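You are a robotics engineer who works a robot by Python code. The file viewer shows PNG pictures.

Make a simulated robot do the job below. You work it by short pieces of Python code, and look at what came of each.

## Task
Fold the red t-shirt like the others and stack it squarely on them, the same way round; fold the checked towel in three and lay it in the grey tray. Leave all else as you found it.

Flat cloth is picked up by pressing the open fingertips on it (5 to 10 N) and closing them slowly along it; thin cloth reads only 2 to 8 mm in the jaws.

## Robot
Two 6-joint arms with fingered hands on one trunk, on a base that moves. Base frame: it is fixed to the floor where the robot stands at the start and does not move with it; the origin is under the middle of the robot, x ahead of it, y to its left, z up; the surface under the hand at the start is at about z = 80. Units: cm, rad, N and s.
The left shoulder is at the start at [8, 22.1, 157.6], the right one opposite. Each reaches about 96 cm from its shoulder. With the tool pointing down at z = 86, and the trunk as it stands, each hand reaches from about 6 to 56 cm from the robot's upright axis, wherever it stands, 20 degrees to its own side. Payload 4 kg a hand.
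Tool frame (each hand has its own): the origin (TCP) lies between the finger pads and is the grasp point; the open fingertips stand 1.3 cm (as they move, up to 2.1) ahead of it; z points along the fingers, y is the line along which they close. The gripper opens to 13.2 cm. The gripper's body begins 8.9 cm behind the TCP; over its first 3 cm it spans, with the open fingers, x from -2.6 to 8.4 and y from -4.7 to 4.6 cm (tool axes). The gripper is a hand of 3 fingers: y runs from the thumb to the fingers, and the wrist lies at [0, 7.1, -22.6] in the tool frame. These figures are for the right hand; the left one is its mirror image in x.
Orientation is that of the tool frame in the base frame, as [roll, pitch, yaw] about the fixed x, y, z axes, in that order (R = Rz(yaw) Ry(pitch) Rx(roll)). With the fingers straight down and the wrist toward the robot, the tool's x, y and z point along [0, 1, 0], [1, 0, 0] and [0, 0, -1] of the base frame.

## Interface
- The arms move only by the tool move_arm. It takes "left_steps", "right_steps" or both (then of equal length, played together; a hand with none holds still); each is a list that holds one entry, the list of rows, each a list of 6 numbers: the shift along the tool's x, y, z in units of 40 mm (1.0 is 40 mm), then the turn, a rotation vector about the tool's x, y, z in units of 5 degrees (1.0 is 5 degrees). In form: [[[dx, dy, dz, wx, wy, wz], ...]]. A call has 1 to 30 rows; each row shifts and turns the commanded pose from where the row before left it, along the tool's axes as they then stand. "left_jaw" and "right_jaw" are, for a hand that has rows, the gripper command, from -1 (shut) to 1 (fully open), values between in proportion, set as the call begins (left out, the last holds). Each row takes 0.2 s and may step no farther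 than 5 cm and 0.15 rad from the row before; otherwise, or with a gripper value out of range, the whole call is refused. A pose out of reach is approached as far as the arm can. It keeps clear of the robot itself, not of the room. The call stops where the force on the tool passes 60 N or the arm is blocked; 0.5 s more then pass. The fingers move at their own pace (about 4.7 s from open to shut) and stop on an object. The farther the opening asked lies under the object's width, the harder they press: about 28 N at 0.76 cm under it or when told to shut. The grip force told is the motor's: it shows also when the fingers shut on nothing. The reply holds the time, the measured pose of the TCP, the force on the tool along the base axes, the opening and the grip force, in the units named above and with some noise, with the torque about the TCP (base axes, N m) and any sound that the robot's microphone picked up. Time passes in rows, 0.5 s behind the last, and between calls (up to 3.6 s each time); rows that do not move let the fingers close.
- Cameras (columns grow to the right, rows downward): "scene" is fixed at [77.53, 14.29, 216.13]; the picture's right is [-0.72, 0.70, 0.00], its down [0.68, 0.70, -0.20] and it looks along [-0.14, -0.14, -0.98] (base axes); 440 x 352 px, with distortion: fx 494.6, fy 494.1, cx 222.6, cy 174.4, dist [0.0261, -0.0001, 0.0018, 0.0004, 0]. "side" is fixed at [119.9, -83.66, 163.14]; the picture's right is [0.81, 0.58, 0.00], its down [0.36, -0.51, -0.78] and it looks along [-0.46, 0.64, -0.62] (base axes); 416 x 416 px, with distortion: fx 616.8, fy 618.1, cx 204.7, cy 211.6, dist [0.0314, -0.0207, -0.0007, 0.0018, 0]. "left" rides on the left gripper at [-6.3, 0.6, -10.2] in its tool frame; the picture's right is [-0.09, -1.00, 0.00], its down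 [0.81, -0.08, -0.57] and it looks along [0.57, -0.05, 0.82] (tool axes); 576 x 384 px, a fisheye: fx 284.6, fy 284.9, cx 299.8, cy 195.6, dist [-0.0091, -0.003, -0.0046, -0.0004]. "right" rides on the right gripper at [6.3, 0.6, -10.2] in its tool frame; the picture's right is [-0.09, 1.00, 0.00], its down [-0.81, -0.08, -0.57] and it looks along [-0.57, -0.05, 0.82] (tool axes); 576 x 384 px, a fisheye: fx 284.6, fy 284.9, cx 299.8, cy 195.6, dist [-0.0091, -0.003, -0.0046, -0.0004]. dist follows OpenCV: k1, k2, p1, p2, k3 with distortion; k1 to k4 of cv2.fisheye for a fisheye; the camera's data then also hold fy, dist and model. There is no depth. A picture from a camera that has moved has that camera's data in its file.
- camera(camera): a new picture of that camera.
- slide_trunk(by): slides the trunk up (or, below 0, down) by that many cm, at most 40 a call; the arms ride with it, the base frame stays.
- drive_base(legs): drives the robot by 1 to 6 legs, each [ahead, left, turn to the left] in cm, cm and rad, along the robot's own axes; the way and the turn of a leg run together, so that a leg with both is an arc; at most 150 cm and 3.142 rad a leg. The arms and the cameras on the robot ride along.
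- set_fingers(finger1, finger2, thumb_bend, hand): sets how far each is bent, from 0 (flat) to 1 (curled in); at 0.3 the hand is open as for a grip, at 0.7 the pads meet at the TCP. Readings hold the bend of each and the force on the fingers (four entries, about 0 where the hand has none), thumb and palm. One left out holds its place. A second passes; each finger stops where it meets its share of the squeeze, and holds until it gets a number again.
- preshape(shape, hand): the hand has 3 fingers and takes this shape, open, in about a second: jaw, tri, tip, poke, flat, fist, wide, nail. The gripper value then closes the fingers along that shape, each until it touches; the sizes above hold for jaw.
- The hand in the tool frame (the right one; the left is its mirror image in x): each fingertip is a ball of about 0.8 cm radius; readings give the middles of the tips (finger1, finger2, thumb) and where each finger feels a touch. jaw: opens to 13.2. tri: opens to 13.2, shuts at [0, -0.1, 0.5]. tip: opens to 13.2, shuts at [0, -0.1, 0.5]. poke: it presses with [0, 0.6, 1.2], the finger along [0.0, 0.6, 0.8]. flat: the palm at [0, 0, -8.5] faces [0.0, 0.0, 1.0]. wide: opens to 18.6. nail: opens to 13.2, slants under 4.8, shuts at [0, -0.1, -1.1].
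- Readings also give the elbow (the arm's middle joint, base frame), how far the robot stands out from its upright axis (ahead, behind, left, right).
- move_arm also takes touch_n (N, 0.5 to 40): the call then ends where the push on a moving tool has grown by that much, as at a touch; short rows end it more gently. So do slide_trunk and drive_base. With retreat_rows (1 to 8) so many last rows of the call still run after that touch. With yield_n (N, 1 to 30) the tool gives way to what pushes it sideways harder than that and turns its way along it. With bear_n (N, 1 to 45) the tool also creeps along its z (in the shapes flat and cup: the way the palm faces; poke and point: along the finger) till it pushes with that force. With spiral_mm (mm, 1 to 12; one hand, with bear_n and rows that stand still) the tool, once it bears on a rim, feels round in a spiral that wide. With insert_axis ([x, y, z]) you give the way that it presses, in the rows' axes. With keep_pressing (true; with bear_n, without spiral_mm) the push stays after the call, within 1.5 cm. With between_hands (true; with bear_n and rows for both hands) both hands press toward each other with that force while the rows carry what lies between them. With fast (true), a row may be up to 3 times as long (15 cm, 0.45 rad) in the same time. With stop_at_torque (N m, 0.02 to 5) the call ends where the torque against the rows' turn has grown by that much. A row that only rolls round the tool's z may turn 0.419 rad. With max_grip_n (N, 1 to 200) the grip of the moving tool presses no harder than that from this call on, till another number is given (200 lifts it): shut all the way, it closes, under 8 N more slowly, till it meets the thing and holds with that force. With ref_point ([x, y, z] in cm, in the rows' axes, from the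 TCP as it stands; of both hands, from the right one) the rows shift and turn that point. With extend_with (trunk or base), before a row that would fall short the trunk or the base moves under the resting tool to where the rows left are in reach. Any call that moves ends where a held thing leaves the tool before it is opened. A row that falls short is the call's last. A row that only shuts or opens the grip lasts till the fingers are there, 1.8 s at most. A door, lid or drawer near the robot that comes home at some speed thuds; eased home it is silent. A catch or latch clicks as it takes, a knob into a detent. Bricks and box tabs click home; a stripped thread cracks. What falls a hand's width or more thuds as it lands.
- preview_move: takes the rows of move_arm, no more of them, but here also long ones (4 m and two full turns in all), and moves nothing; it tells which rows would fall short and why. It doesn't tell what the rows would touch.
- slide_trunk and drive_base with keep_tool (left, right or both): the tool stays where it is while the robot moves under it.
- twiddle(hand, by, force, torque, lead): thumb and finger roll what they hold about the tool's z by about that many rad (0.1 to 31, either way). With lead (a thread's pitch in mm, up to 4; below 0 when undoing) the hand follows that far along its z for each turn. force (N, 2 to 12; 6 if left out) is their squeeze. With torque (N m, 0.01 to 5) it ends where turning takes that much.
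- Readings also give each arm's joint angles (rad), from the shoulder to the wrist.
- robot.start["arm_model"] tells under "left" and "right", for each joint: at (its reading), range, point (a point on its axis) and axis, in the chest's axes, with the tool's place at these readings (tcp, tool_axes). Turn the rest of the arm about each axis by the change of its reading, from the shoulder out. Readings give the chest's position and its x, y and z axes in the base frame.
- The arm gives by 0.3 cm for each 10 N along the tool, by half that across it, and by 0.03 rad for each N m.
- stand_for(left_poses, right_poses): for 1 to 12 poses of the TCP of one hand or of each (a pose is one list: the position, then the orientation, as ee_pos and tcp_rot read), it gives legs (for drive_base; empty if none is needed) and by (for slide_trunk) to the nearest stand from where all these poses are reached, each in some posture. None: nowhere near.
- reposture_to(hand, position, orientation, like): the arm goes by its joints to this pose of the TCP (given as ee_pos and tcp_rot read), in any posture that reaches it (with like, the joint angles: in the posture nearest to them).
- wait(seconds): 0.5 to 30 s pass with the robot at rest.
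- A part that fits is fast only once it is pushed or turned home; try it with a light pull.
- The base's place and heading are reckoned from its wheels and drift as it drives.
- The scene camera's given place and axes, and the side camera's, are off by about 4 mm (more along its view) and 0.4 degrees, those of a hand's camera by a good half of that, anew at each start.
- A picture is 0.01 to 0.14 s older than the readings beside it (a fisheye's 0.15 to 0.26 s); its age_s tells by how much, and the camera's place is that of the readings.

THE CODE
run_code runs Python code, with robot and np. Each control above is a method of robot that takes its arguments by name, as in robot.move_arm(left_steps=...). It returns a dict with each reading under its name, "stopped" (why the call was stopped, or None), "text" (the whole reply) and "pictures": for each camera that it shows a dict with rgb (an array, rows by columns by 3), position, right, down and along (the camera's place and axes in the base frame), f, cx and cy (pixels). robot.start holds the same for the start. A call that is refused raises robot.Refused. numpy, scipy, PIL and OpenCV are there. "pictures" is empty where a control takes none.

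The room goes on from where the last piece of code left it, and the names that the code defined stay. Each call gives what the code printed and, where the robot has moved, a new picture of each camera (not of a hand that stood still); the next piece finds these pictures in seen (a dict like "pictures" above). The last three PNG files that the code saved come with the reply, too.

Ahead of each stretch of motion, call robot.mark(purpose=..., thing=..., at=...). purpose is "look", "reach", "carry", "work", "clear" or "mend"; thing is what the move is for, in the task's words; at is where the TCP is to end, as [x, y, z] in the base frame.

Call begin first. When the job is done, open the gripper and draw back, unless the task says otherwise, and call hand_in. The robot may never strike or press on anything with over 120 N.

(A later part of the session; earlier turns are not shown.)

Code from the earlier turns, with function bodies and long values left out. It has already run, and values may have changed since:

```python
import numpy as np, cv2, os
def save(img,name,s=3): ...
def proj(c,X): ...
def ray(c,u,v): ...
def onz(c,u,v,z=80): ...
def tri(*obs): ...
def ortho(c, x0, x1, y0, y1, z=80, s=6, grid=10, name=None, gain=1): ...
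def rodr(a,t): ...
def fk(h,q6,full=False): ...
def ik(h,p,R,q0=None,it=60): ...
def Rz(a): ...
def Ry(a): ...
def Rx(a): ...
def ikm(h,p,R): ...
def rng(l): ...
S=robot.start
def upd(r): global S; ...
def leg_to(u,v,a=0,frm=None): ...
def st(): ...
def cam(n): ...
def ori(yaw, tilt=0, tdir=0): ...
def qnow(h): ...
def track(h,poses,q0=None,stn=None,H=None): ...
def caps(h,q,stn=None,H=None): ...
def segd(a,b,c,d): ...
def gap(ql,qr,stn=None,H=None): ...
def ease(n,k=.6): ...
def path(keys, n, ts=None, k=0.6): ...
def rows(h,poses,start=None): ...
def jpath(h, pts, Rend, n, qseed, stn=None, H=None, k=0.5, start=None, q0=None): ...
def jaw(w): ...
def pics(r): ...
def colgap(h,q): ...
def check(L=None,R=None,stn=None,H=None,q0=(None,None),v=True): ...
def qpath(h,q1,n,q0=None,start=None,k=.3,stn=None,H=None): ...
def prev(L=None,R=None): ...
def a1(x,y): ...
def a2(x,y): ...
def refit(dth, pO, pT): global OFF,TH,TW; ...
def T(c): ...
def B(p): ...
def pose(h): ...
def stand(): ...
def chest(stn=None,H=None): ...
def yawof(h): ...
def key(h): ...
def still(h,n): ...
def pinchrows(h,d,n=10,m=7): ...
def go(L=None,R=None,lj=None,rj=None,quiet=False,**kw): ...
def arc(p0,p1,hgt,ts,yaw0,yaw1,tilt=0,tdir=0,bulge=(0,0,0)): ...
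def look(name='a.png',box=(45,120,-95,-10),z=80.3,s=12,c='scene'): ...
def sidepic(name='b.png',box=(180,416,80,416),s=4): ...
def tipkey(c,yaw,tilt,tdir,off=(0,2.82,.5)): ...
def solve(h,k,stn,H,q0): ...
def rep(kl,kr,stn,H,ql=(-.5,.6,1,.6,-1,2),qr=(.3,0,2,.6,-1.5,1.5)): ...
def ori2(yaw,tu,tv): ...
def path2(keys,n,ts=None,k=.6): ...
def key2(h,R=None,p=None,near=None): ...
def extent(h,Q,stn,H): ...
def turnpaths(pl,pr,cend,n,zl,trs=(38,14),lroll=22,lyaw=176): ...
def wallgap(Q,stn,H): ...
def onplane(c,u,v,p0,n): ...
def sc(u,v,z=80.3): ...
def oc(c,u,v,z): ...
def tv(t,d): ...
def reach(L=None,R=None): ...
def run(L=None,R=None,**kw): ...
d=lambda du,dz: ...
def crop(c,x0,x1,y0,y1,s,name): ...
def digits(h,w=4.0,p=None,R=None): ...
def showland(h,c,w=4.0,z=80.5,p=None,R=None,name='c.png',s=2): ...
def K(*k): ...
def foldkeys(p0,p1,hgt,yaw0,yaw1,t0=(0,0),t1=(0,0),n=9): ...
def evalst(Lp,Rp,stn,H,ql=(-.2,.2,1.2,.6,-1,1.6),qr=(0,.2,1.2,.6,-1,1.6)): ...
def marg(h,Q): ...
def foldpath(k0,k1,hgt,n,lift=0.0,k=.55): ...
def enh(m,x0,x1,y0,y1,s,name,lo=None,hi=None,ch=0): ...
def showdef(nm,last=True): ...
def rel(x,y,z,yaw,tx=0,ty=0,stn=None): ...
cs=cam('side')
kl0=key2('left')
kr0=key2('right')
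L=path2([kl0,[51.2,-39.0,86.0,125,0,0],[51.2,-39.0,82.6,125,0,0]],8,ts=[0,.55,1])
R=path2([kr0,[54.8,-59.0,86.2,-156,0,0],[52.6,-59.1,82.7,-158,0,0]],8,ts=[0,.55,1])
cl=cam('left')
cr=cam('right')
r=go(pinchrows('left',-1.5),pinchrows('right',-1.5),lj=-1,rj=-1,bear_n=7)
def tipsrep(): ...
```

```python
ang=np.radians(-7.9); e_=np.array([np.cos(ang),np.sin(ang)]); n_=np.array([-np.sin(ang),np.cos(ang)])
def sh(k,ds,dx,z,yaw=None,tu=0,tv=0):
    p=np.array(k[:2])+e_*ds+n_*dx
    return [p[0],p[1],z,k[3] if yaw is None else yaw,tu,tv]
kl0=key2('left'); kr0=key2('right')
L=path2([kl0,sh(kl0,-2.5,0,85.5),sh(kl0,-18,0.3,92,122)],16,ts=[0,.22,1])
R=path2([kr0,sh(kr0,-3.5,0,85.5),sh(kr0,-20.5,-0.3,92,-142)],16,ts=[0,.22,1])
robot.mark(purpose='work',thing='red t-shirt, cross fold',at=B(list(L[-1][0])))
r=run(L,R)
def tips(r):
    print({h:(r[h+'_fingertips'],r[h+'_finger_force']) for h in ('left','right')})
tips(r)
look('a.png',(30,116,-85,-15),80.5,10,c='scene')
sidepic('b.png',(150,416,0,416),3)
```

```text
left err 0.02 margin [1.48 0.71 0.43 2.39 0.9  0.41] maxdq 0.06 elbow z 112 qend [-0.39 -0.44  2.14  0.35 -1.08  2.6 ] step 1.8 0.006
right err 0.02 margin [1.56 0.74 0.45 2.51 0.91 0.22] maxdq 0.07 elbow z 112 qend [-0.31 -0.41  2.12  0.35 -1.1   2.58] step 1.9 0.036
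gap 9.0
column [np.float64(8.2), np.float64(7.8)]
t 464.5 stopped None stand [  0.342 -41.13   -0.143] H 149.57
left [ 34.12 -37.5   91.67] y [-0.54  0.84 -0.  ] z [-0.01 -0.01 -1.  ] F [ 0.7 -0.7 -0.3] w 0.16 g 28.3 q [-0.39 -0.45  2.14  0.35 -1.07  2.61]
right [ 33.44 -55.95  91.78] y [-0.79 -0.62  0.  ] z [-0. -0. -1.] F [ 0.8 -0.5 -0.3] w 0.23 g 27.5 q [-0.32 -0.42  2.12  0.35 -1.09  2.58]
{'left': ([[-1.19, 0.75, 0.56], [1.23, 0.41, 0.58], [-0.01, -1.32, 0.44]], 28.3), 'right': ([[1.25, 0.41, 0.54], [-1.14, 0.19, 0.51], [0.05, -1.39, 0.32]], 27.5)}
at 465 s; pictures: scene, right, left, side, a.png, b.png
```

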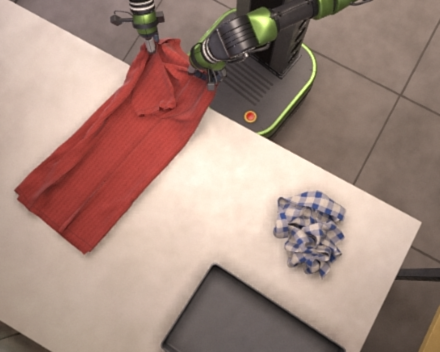

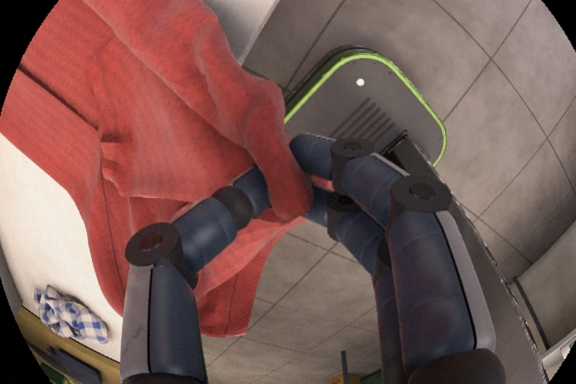

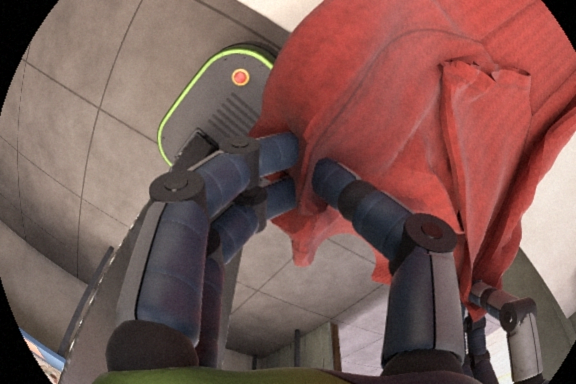

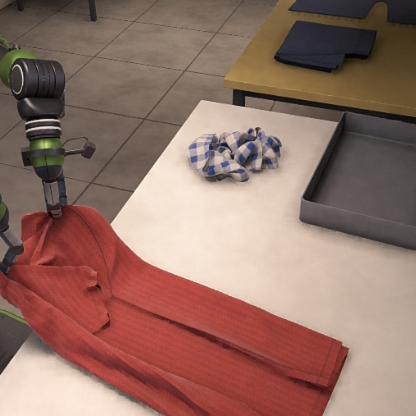

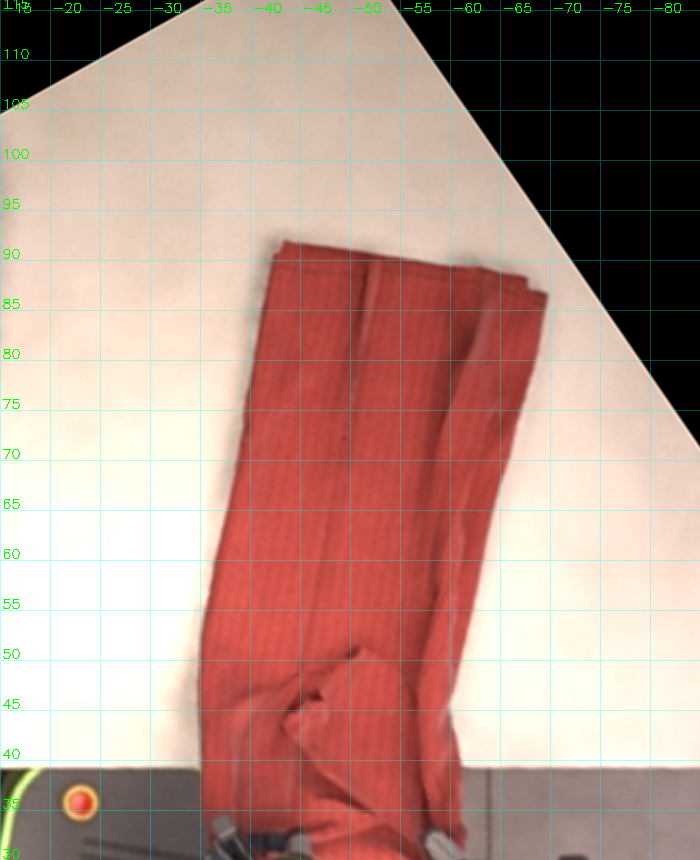

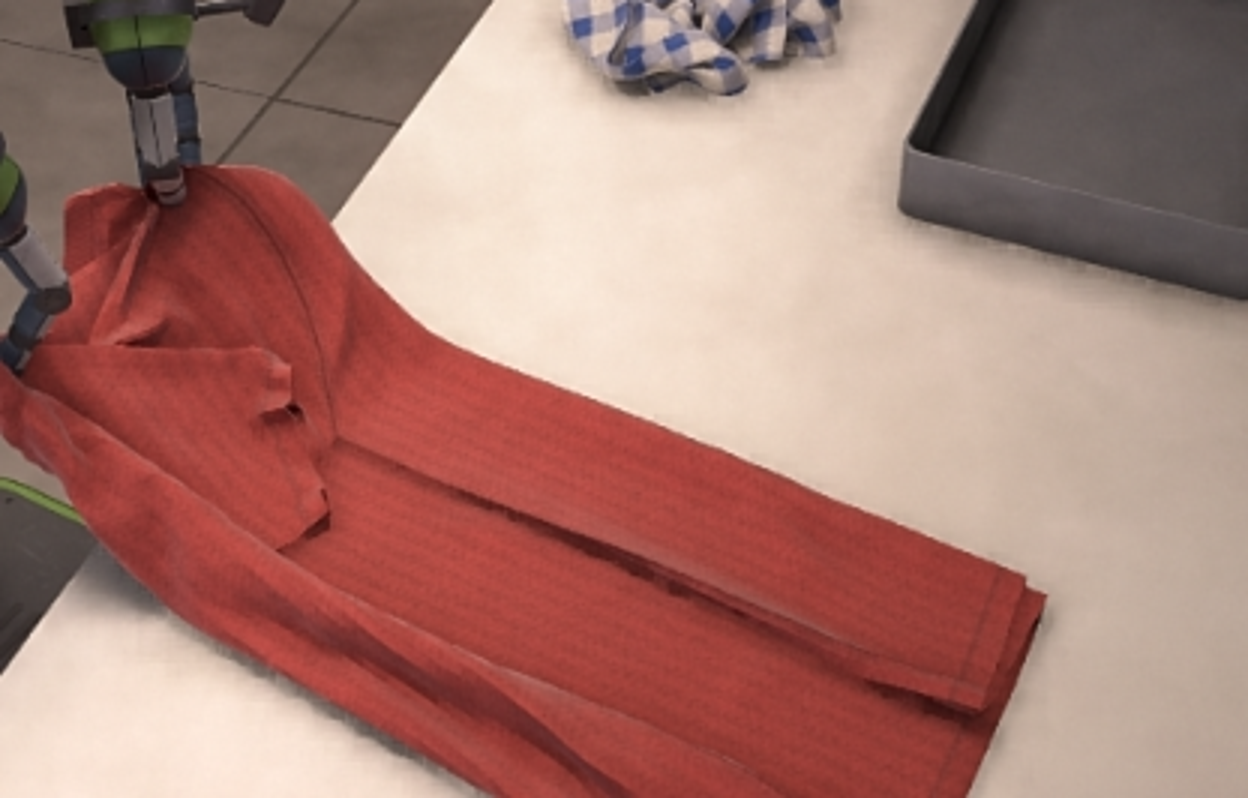

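```python
ang=np.radians(-11.5); e_=np.array([np.cos(ang),np.sin(ang)]); n_=np.array([-np.sin(ang),np.cos(ang)]); Hc=np.array([89.7,-56.3])
def PD(D,x,z,yaw,tu=0,tv=0):
    p=Hc-D*e_+x*n_; t=tu*e_+tv*n_
    return [p[0],p[1],z,yaw,t[0],t[1]]
kl0=key2('left'); kr0=key2('right')
L1=path2([kl0,PD(53.5,7.5,96.8,122),PD(47,7.7,100.5,122)],9); R1=path2([kr0,PD(51.5,-10.8,96.6,-143),PD(46.5,-10.7,100,-144)],9)
u0,v0,a0=stand(); stB=(u0+21*e_[0],v0+21*e_[1],a0)
kl1=PD(26,7.7,100.5,122); kr1=PD(25.5,-10.7,100,-144)
def part3(kl1,kr1):
    return (path2([kl1,PD(18,7.8,93.5,122,-10),PD(12.8,7.9,85,122,-22)],12), path2([kr1,PD(19,-10.6,93.3,-144,-10),PD(14.8,-10.5,85,-144,-22)],12))
L3,R3=part3(kl1,kr1)
eL,eR,g_,cg,QL,QR=evalst(L3,R3,stB,149.6,qnow('left'),qnow('right')); print(eL,eR,g_,cg,marg('left',QL),marg('right',QR))
assert max(eL,eR)<.2
robot.mark(purpose='work',thing='red t-shirt, cross fold',at=B(list(L3[-1][0])))
r=run(L1,R1,quiet=True)
r=upd(robot.drive_base(legs=[leg_to(*stB)])); print(r['stopped']); st(); tips(r)
look('a.png',(30,116,-85,-15),80.5,10,c='scene')
sidepic('b.png',(100,416,0,416),3)
```

```text
0.004473668046004725 0.0015870971488952835 9.20564637443734 11.070346491135599 0.4073880626833839 0.3742368768426019
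left err 0.01 margin [1.49 0.72 0.39 2.48 0.59 0.4 ] maxdq 0.06 elbow z 112 qend [-0.27 -0.1   2.11  0.38 -1.42  2.6 ] step 2.1 0.003
right err 0.01 margin [1.56 0.75 0.39 2.51 0.62 0.37] maxdq 0.05 elbow z 112 qend [-0.22 -0.15  2.14  0.35 -1.39  2.64] step 1.7 0.006
gap 9.2
column [np.float64(8.2), np.float64(7.7)]
None
t 470.0 stopped None stand [ 21.105 -44.977  -0.138] H 149.57
left [ 65.15 -43.2  100.51] y [-0.53  0.85  0.  ] z [ 0.    0.01 -1.  ] F [ 0.2 -0.7 -0.3] w 0.16 g 27.7 q [-0.28 -0.12  2.13  0.37 -1.42  2.6 ]
right [ 62.06 -61.34 100.05] y [-0.81 -0.59  0.  ] z [-0.  0. -1.] F [-0.2  0.1 -0.3] w 0.23 g 27.6 q [-0.22 -0.16  2.15  0.35 -1.39  2.64]
{'left': ([[-1.19, 0.75, 0.56], [1.23, 0.41, 0.58], [-0.01, -1.32, 0.44]], 27.7), 'right': ([[1.25, 0.41, 0.54], [-1.14, 0.19, 0.51], [0.05, -1.39, 0.32]], 27.6)}
at 470 s; pictures: scene, right, left, side, a.png, b.png
```

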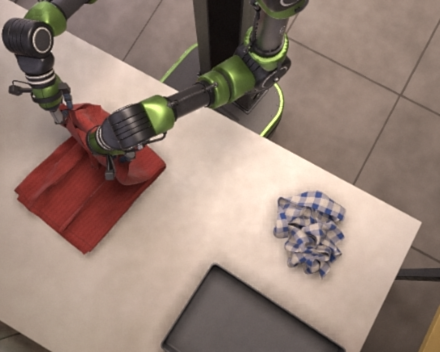

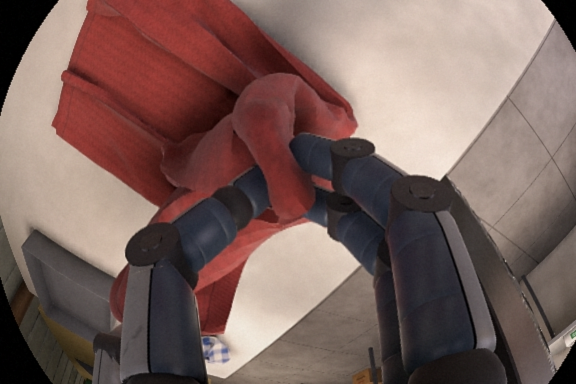

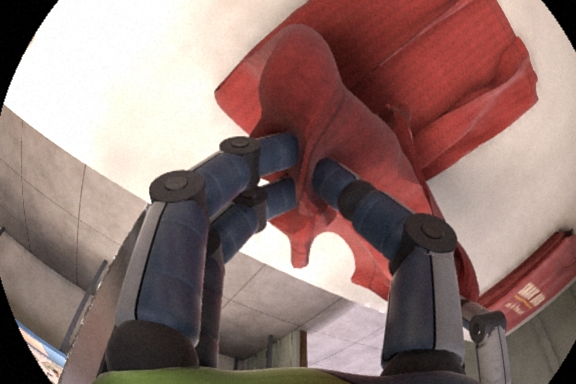

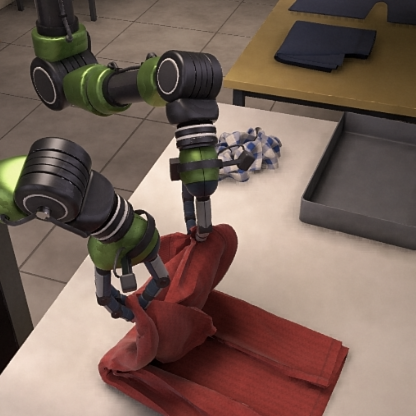

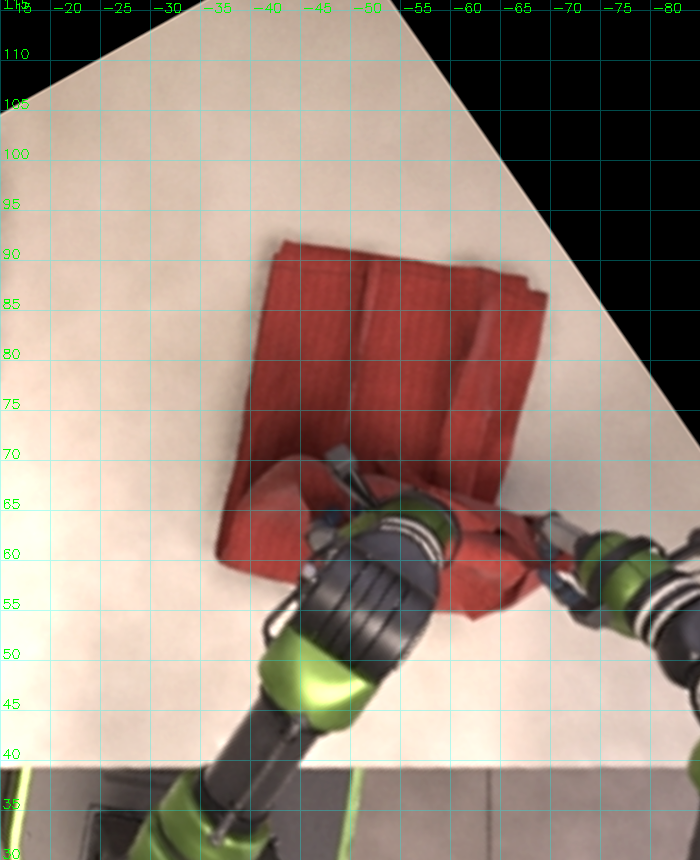

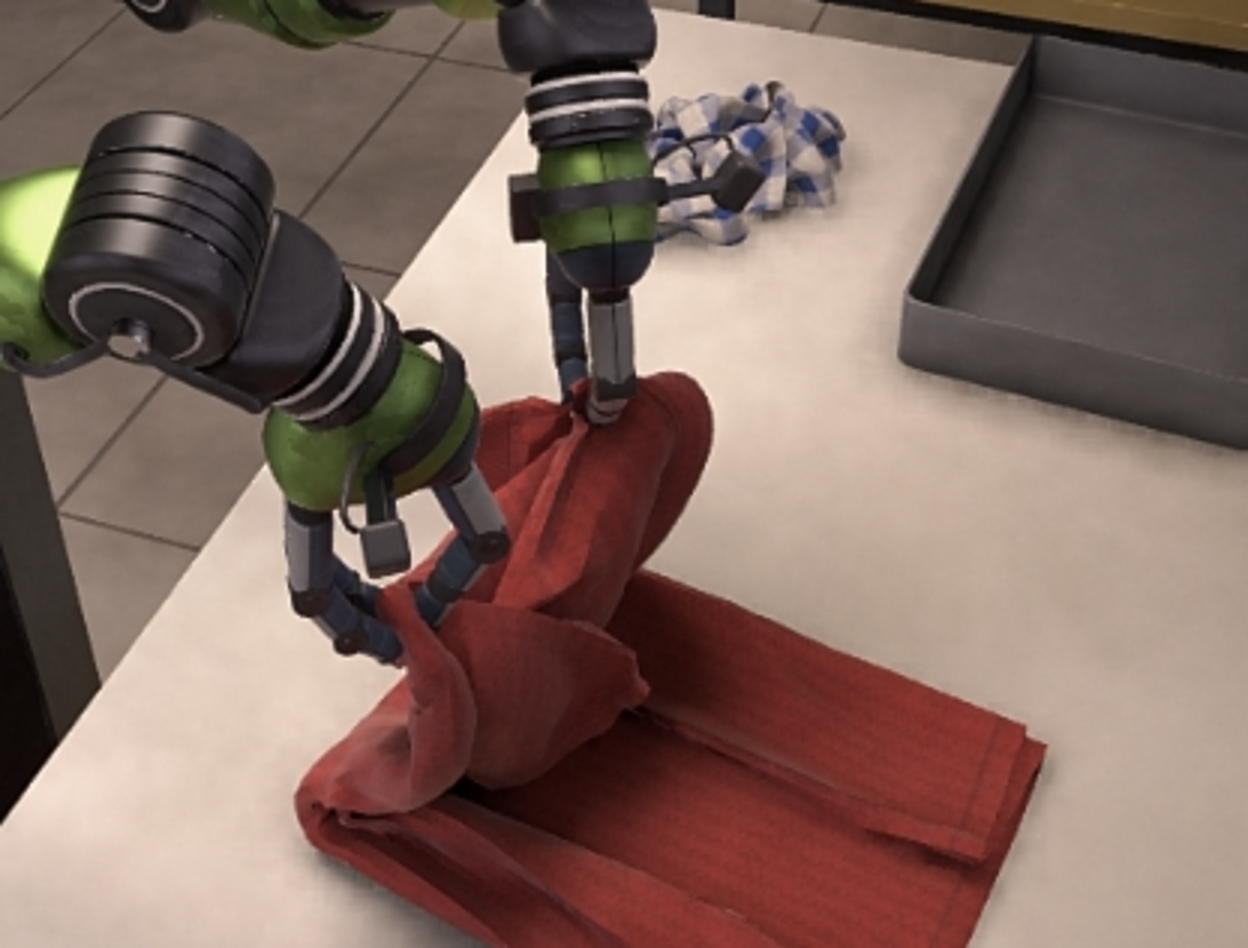

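```python
kl1=key2('left'); kr1=key2('right')
L3=path2([kl1,PD(17.5,7.8,94.5,122,-12),PD(11.5,7.9,86,122,-24)],14); R3=path2([kr1,PD(18.5,-10.6,94.2,-144,-12),PD(13.3,-10.6,86,-144,-24)],14)
r=run(L3,R3); tips(r)
look('a.png',(45,105,-80,-25),81,14,c='scene')
sidepic('b.png',(180,416,40,400),3)
```

```text
left err 0.01 margin [1.6  1.07 0.49 2.35 0.56 0.41] maxdq 0.14 elbow z 112 qend [-0.18  0.63  0.67  0.51 -1.18  2.38] step 2.0 0.04
right err 0.0 margin [1.65 1.03 0.46 2.37 0.58 0.37] maxdq 0.11 elbow z 112 qend [-0.1   0.45  0.97  0.49 -1.28  2.47] step 1.8 0.04
gap 9.2
column [np.float64(11.8), np.float64(11.2)]
t 474.4 stopped None stand [ 21.105 -44.977  -0.138] H 149.56
left [ 80.06 -46.29  85.94] y [-0.47  0.83  0.28] z [-0.4   0.08 -0.91] F [-0.7 -1.  -0.5] w 0.16 g 28.3 q [-0.18  0.58  0.75  0.5  -1.21  2.41]
right [ 74.65 -64.07  85.92] y [-0.75 -0.6   0.27] z [-0.4   0.08 -0.91] F [ 0.5 -0.4  0.8] w 0.23 g 27.6 q [-0.1   0.42  1.02  0.49 -1.29  2.48]
{'left': ([[-1.18, 0.86, 0.56], [1.23, 0.41, 0.58], [-0.01, -1.32, 0.44]], 28.3), 'right': ([[1.2, 0.51, 0.63], [-1.14, 0.19, 0.51], [0.05, -1.39, 0.32]], 27.6)}
at 474 s; pictures: scene, right, left, side, a.png, b.png
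```

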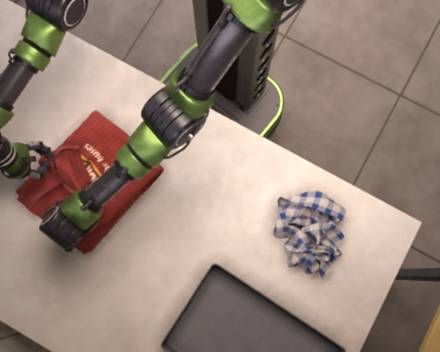

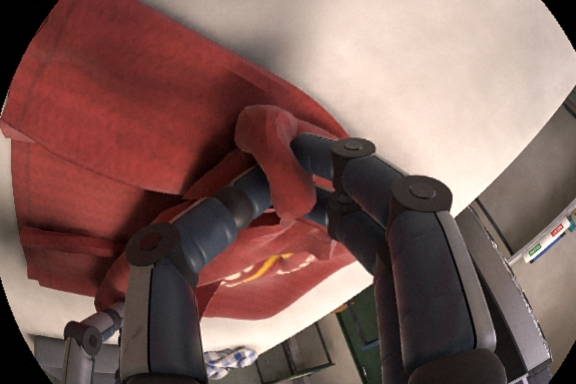

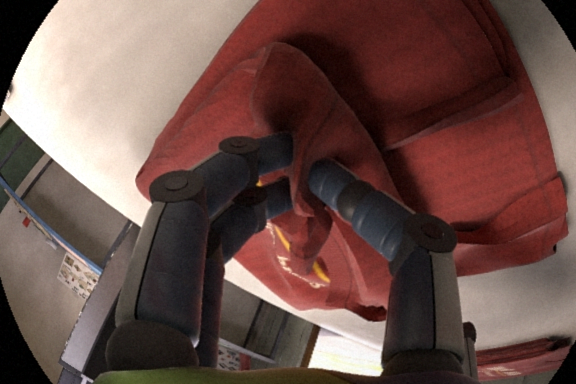

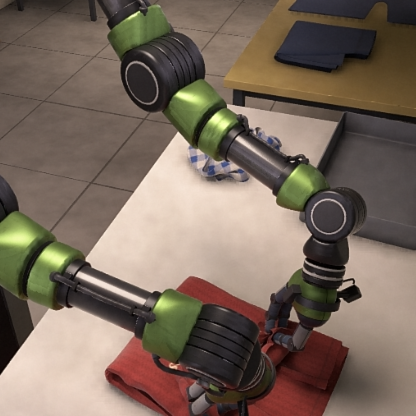

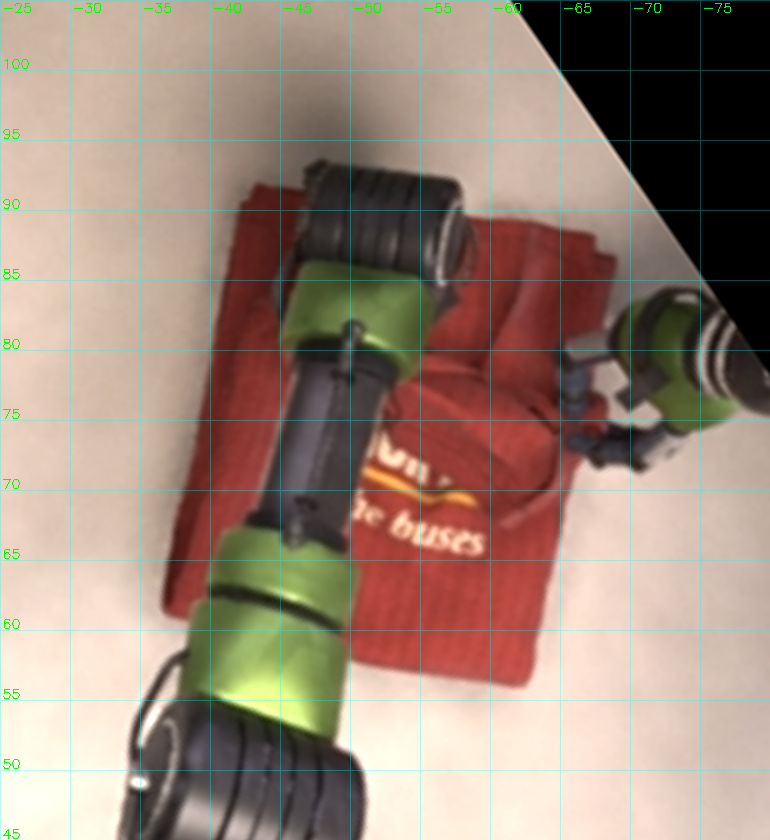

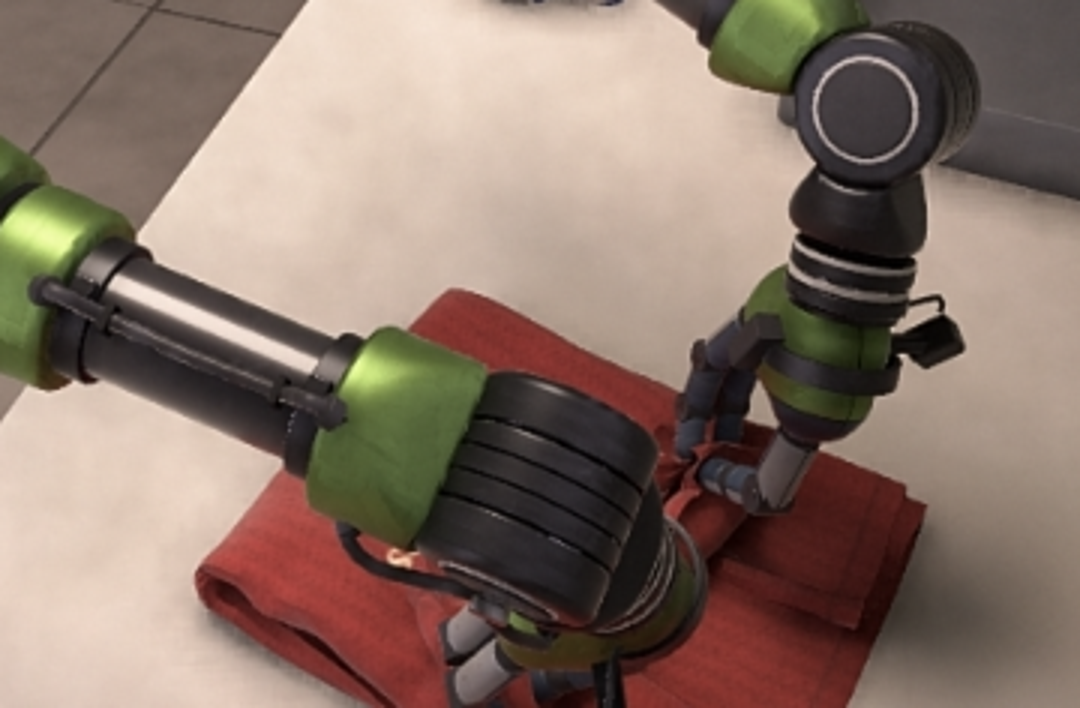

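```python
kl1=key2('left'); kr1=key2('right')
L=path2([kl1,PD(11.3,7.8,84.8,124,-10),PD(7.5,7.3,84.4,130,4),PD(0.5,7.0,84.3,135,8),PD(-2,7,88,135,8)],22,ts=[0,.27,.52,.85,1],k=.3)
R=path2([kr1,PD(13.1,-10.5,85.0,-146,-10),PD(9.3,-9.8,84.7,-152,4),PD(1.5,-9.0,84.6,-157,8),PD(-1.5,-9,88,-157,8)],22,ts=[0,.27,.52,.85,1],k=.3)
check(L,R); prev(L,R)
```

```text
left err 0.02 margin [1.64 1.47 0.66 2.35 0.82 0.59] maxdq 0.07 elbow z 115 qend [-0.22  0.59  0.76  0.45 -0.61  2.41] step 1.3 0.066
right err 0.01 margin [1.7  1.35 0.89 2.37 0.74 0.48] maxdq 0.07 elbow z 114 qend [-0.15  0.48  0.94  0.37 -0.67  2.52] step 1.3 0.066
gap 6.8
column [np.float64(15.7), np.float64(14.7)]
['every row is in reach']
at 474 s; pictures: scene, side
```

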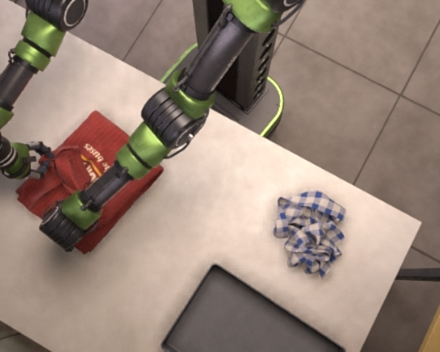

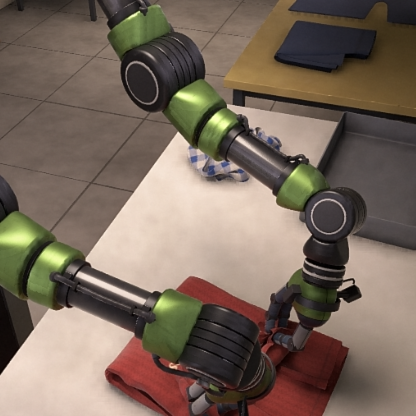

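```python
L=path2([kl1,PD(11.3,7.8,84.9,124,-12),PD(9.5,7.5,84.7,128,0)],11,ts=[0,.5,1],k=.3)
R=path2([kr1,PD(13.1,-10.5,85.1,-146,-12),PD(11.3,-10.1,84.9,-150,0)],11,ts=[0,.5,1],k=.3)
r=run(L,R,lj=jaw(7),rj=jaw(7)); tips(r)
look('a.png',(45,105,-80,-25),82,14,c='scene')
cl=cam('left'); cr=cam('right')
save(cl['rgb'],'b.png',2); save(cr['rgb'],'c.png',2)
```

```text
left err 0.02 margin [1.65 1.47 0.72 2.36 0.82 0.6 ] maxdq 0.06 elbow z 115 qend [-0.22  0.31  1.14  0.45 -0.88  2.4 ] step 0.4 0.046
right err 0.02 margin [1.71 1.34 0.99 2.37 0.74 0.52] maxdq 0.04 elbow z 113 qend [-0.16  0.19  1.31  0.41 -0.91  2.48] step 0.4 0.046
gap 8.5
column [np.float64(15.7), np.float64(14.7)]
t 477.9 stopped None stand [ 21.105 -44.977  -0.138] H 149.57
left [ 81.77 -47.05  84.83] y [-0.61  0.79 -0.  ] z [-0.   -0.01 -1.  ] F [-0.3 -0.4  0.3] w 6.98 g 0.1 q [-0.22  0.3   1.17  0.45 -0.9   2.41]
right [ 76.5  -63.86  84.99] y [-0.86 -0.5   0.  ] z [-0.    0.01 -1.  ] F [-0.3 -0.3  0.4] w 6.96 g 0.0 q [-0.16  0.18  1.34  0.41 -0.93  2.48]
{'left': ([[-1.16, 4.32, 0.52], [1.25, 4.28, 0.48], [-0.09, -4.4, 0.43]], 0.1), 'right': ([[1.18, 4.28, 0.53], [-1.21, 4.3, 0.46], [-0.02, -4.4, 0.35]], 0.0)}
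at 478 s; pictures: scene, right, left, side, a.png, b.png, c.png
```

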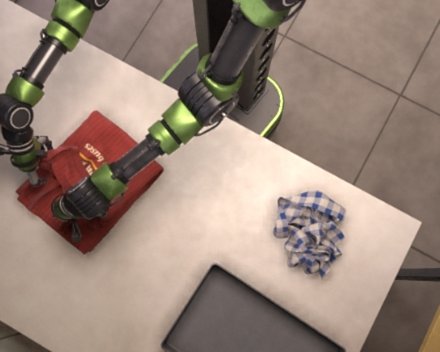

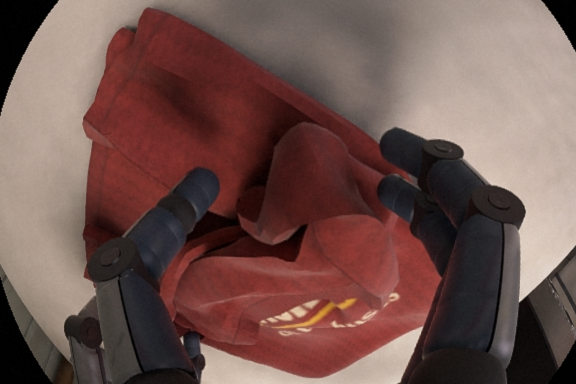

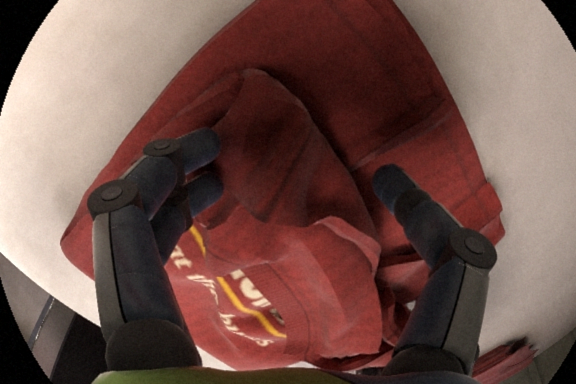

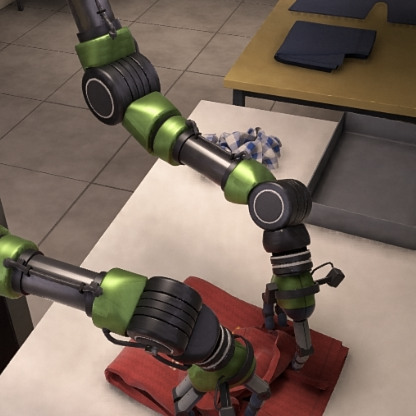

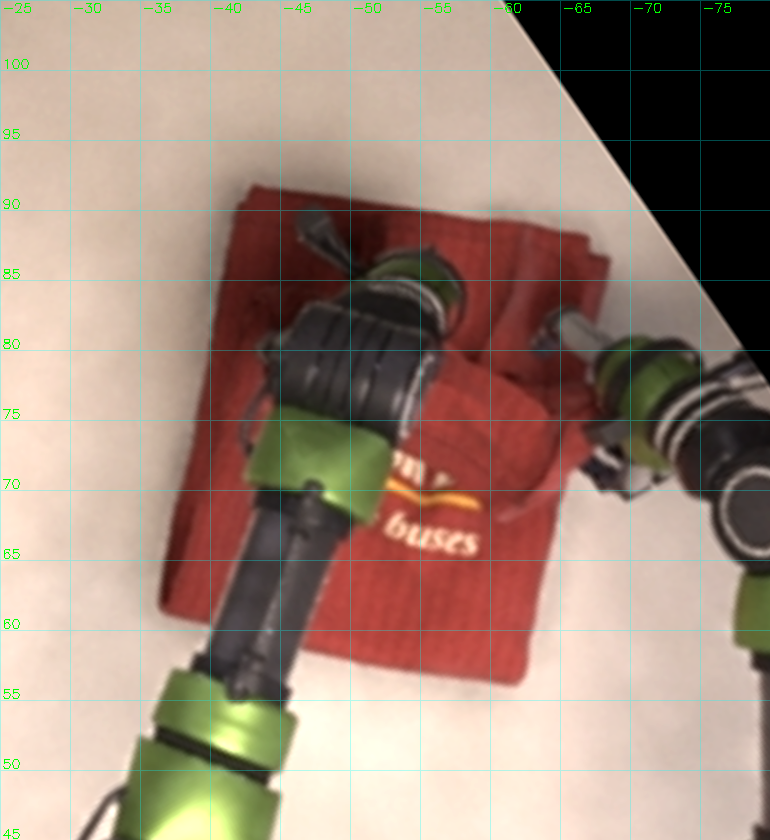

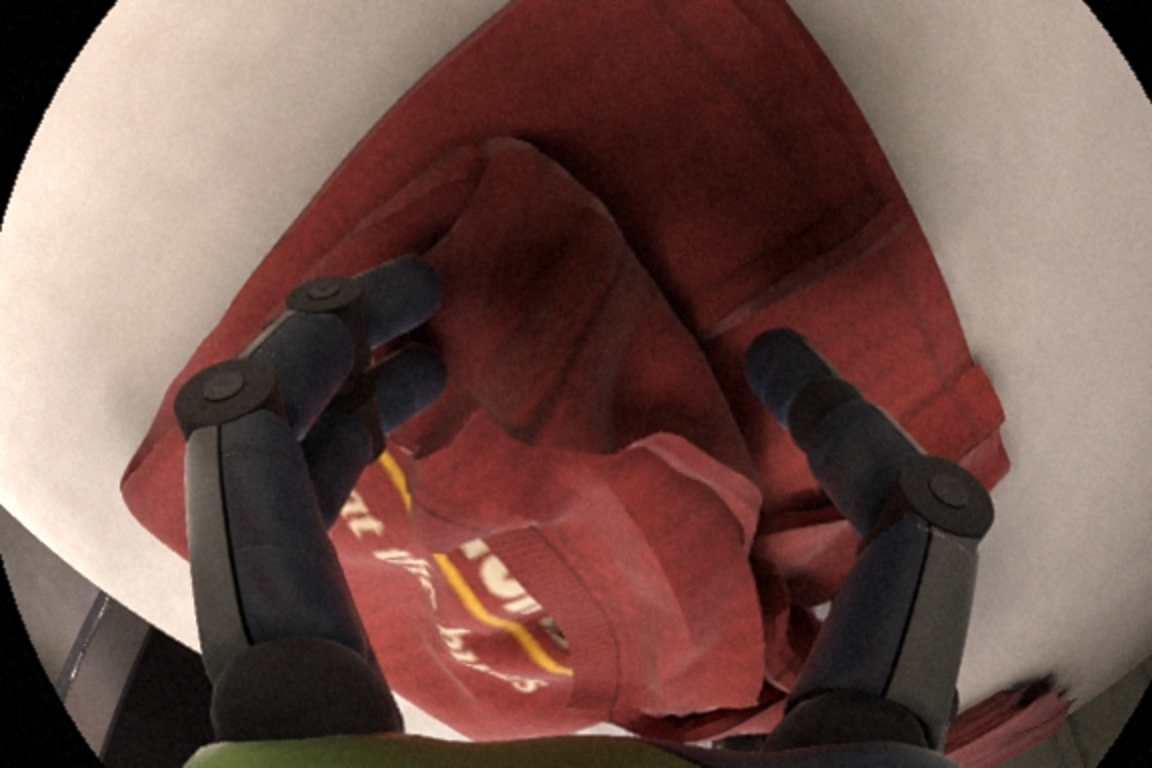

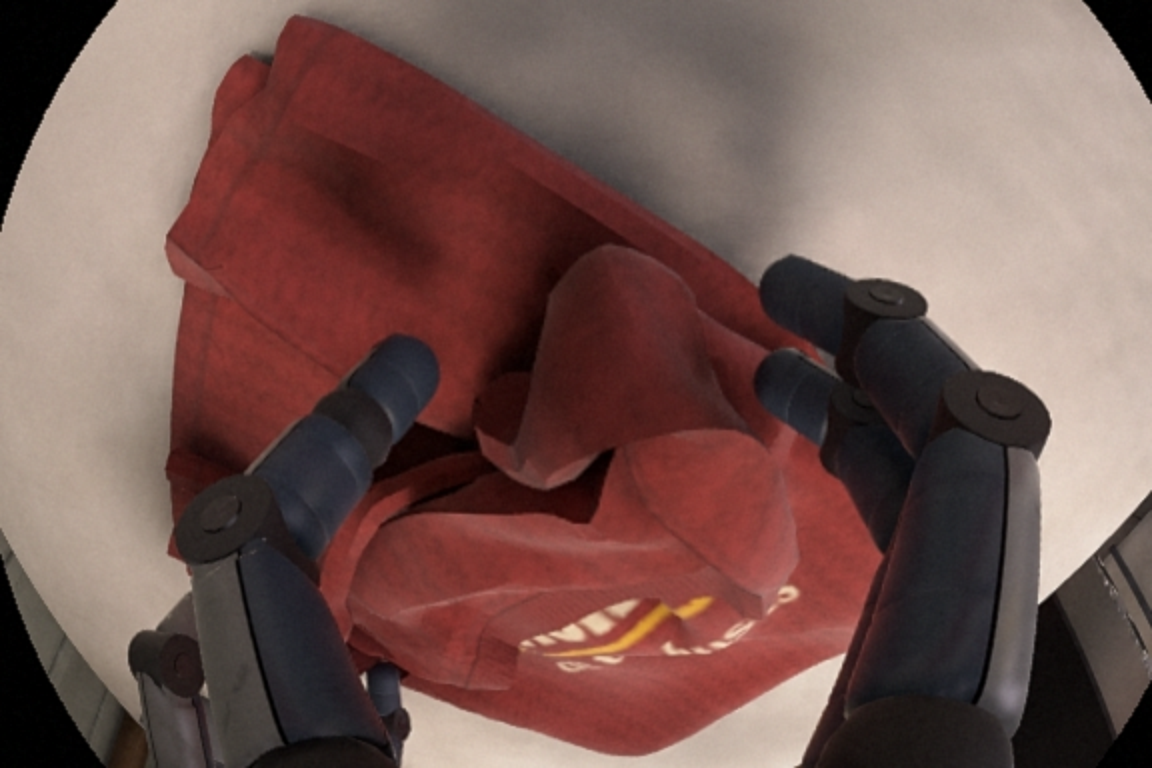

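```python
cs=cam('side'); csc=cam('scene')
crop(cr,160,420,190,384,4,'a.png')
crop(cl,150,420,180,384,4,'b.png')
crop(csc,10,170,100,260,6,'c.png')
```

```text
at 478 s; pictures: a.png, b.png, c.png
```

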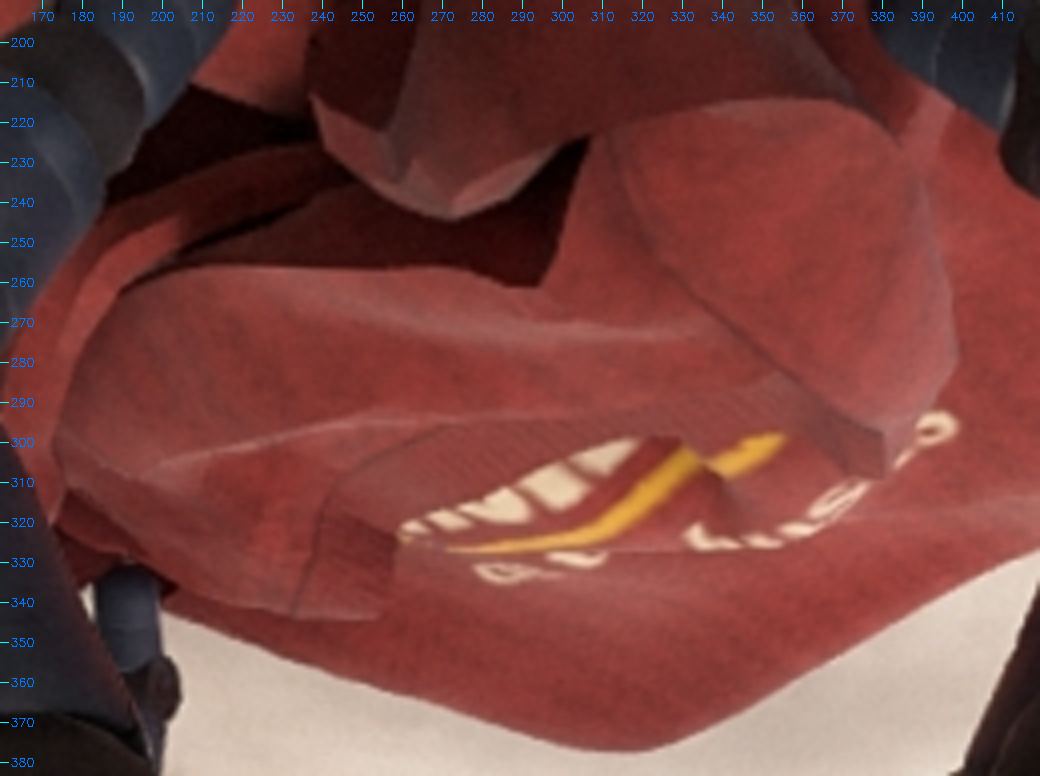

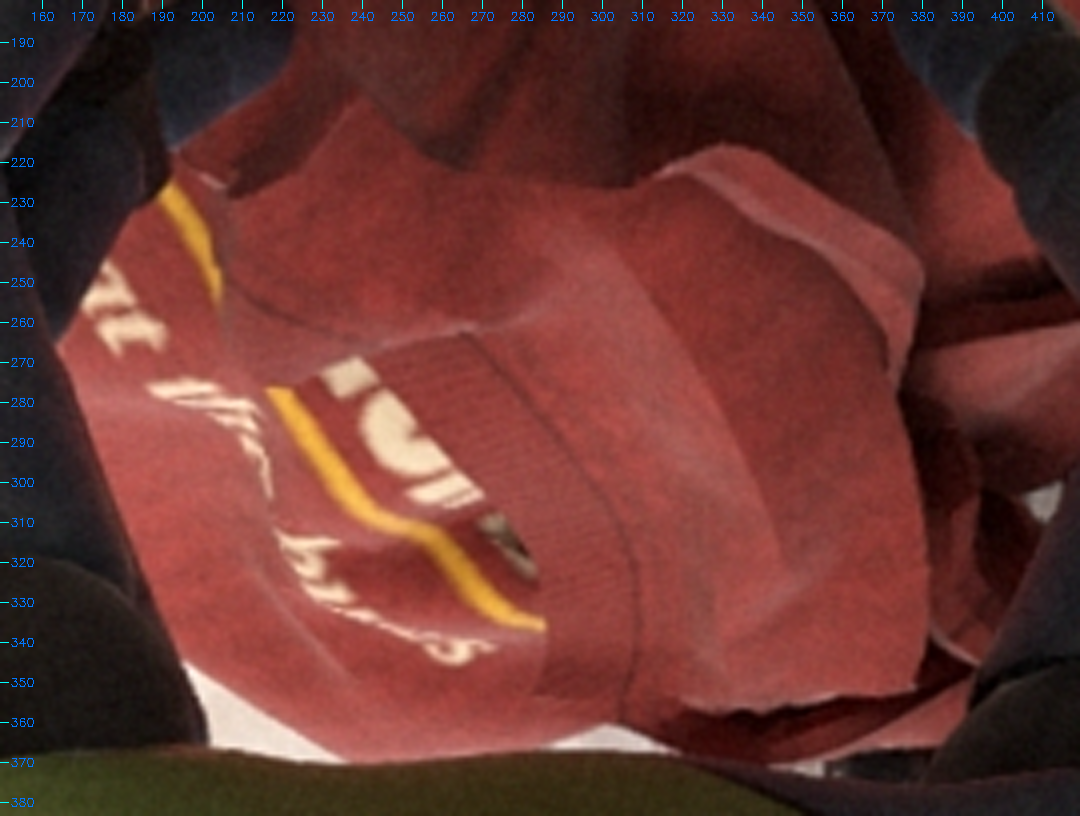

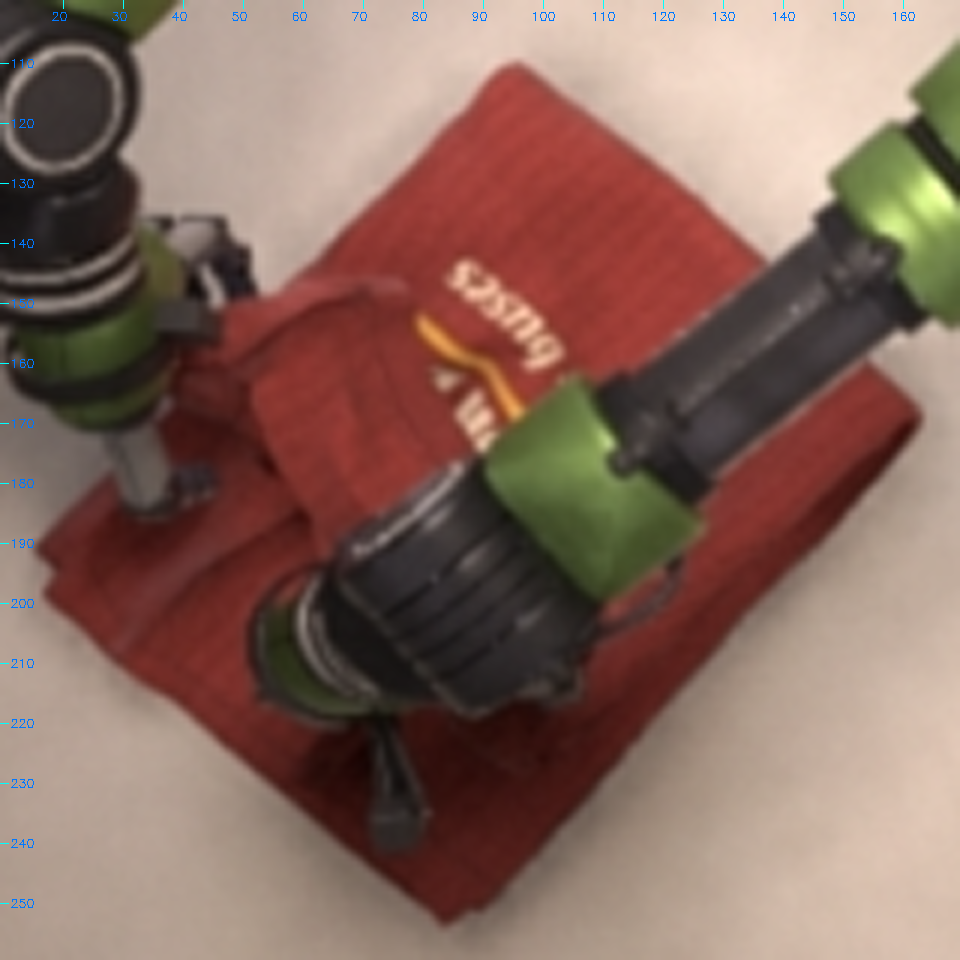

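```python
for nm,a in [('Rtip',((cr,380,308),(cl,283,352))),('Rtip sc',((cr,380,308),(csc,78,149))),('Ltip',((cr,254,343),(cl,200,223))),('Lrib',((cr,233,343),(cl,207,229))),
  ('yellow R end',((cr,355,299),(cl,285,336))),('yellow bump',((cr,333,303),(cl,251,311))),('last s',((cr,394,296),(cl,264,342))),('b',((cr,337,323),(cl,224,319))),
  ('Lsleeve',((cr,180,290),(cl,330,217))),('fold L',((cr,320,377),(csc,163,168))),('neckL',((cr,259,322),(cl,235,268)))]:
    print(nm,tri(*a))
ortho(cr,62,90,-72,-38,84,25,5,'a.png',1.5)
ortho(cl,62,90,-72,-38,84,25,5,'b.png',1.5)
```

```text
Rtip (array([ 68.13, -57.65,  85.29]), array([0.39, 0.39]))
Rtip sc (array([ 68.56, -58.41,  86.23]), array([0.09, 0.09]))
Ltip (array([ 73.47, -45.61,  83.09]), array([1.11, 1.11]))
Lrib (array([ 75.08, -45.84,  84.09]), array([0.58, 0.58]))
yellow R end (array([ 69.38, -56.79,  84.34]), array([0.34, 0.34]))
yellow bump (array([ 68.96, -53.57,  82.83]), array([0.11, 0.11]))
last s (array([ 65.99, -57.17,  83.65]), array([0.28, 0.28]))
b (array([ 67.67, -51.99,  83.71]), array([0.02, 0.02]))
Lsleeve (array([ 80.42, -50.39,  83.41]), array([0.16, 0.16]))
fold L (array([ 61.17, -36.54,  83.  ]), array([0.19, 0.19]))
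neckL (array([ 73.46, -49.13,  83.43]), array([0.08, 0.08]))
at 478 s; pictures: a.png, b.png
```

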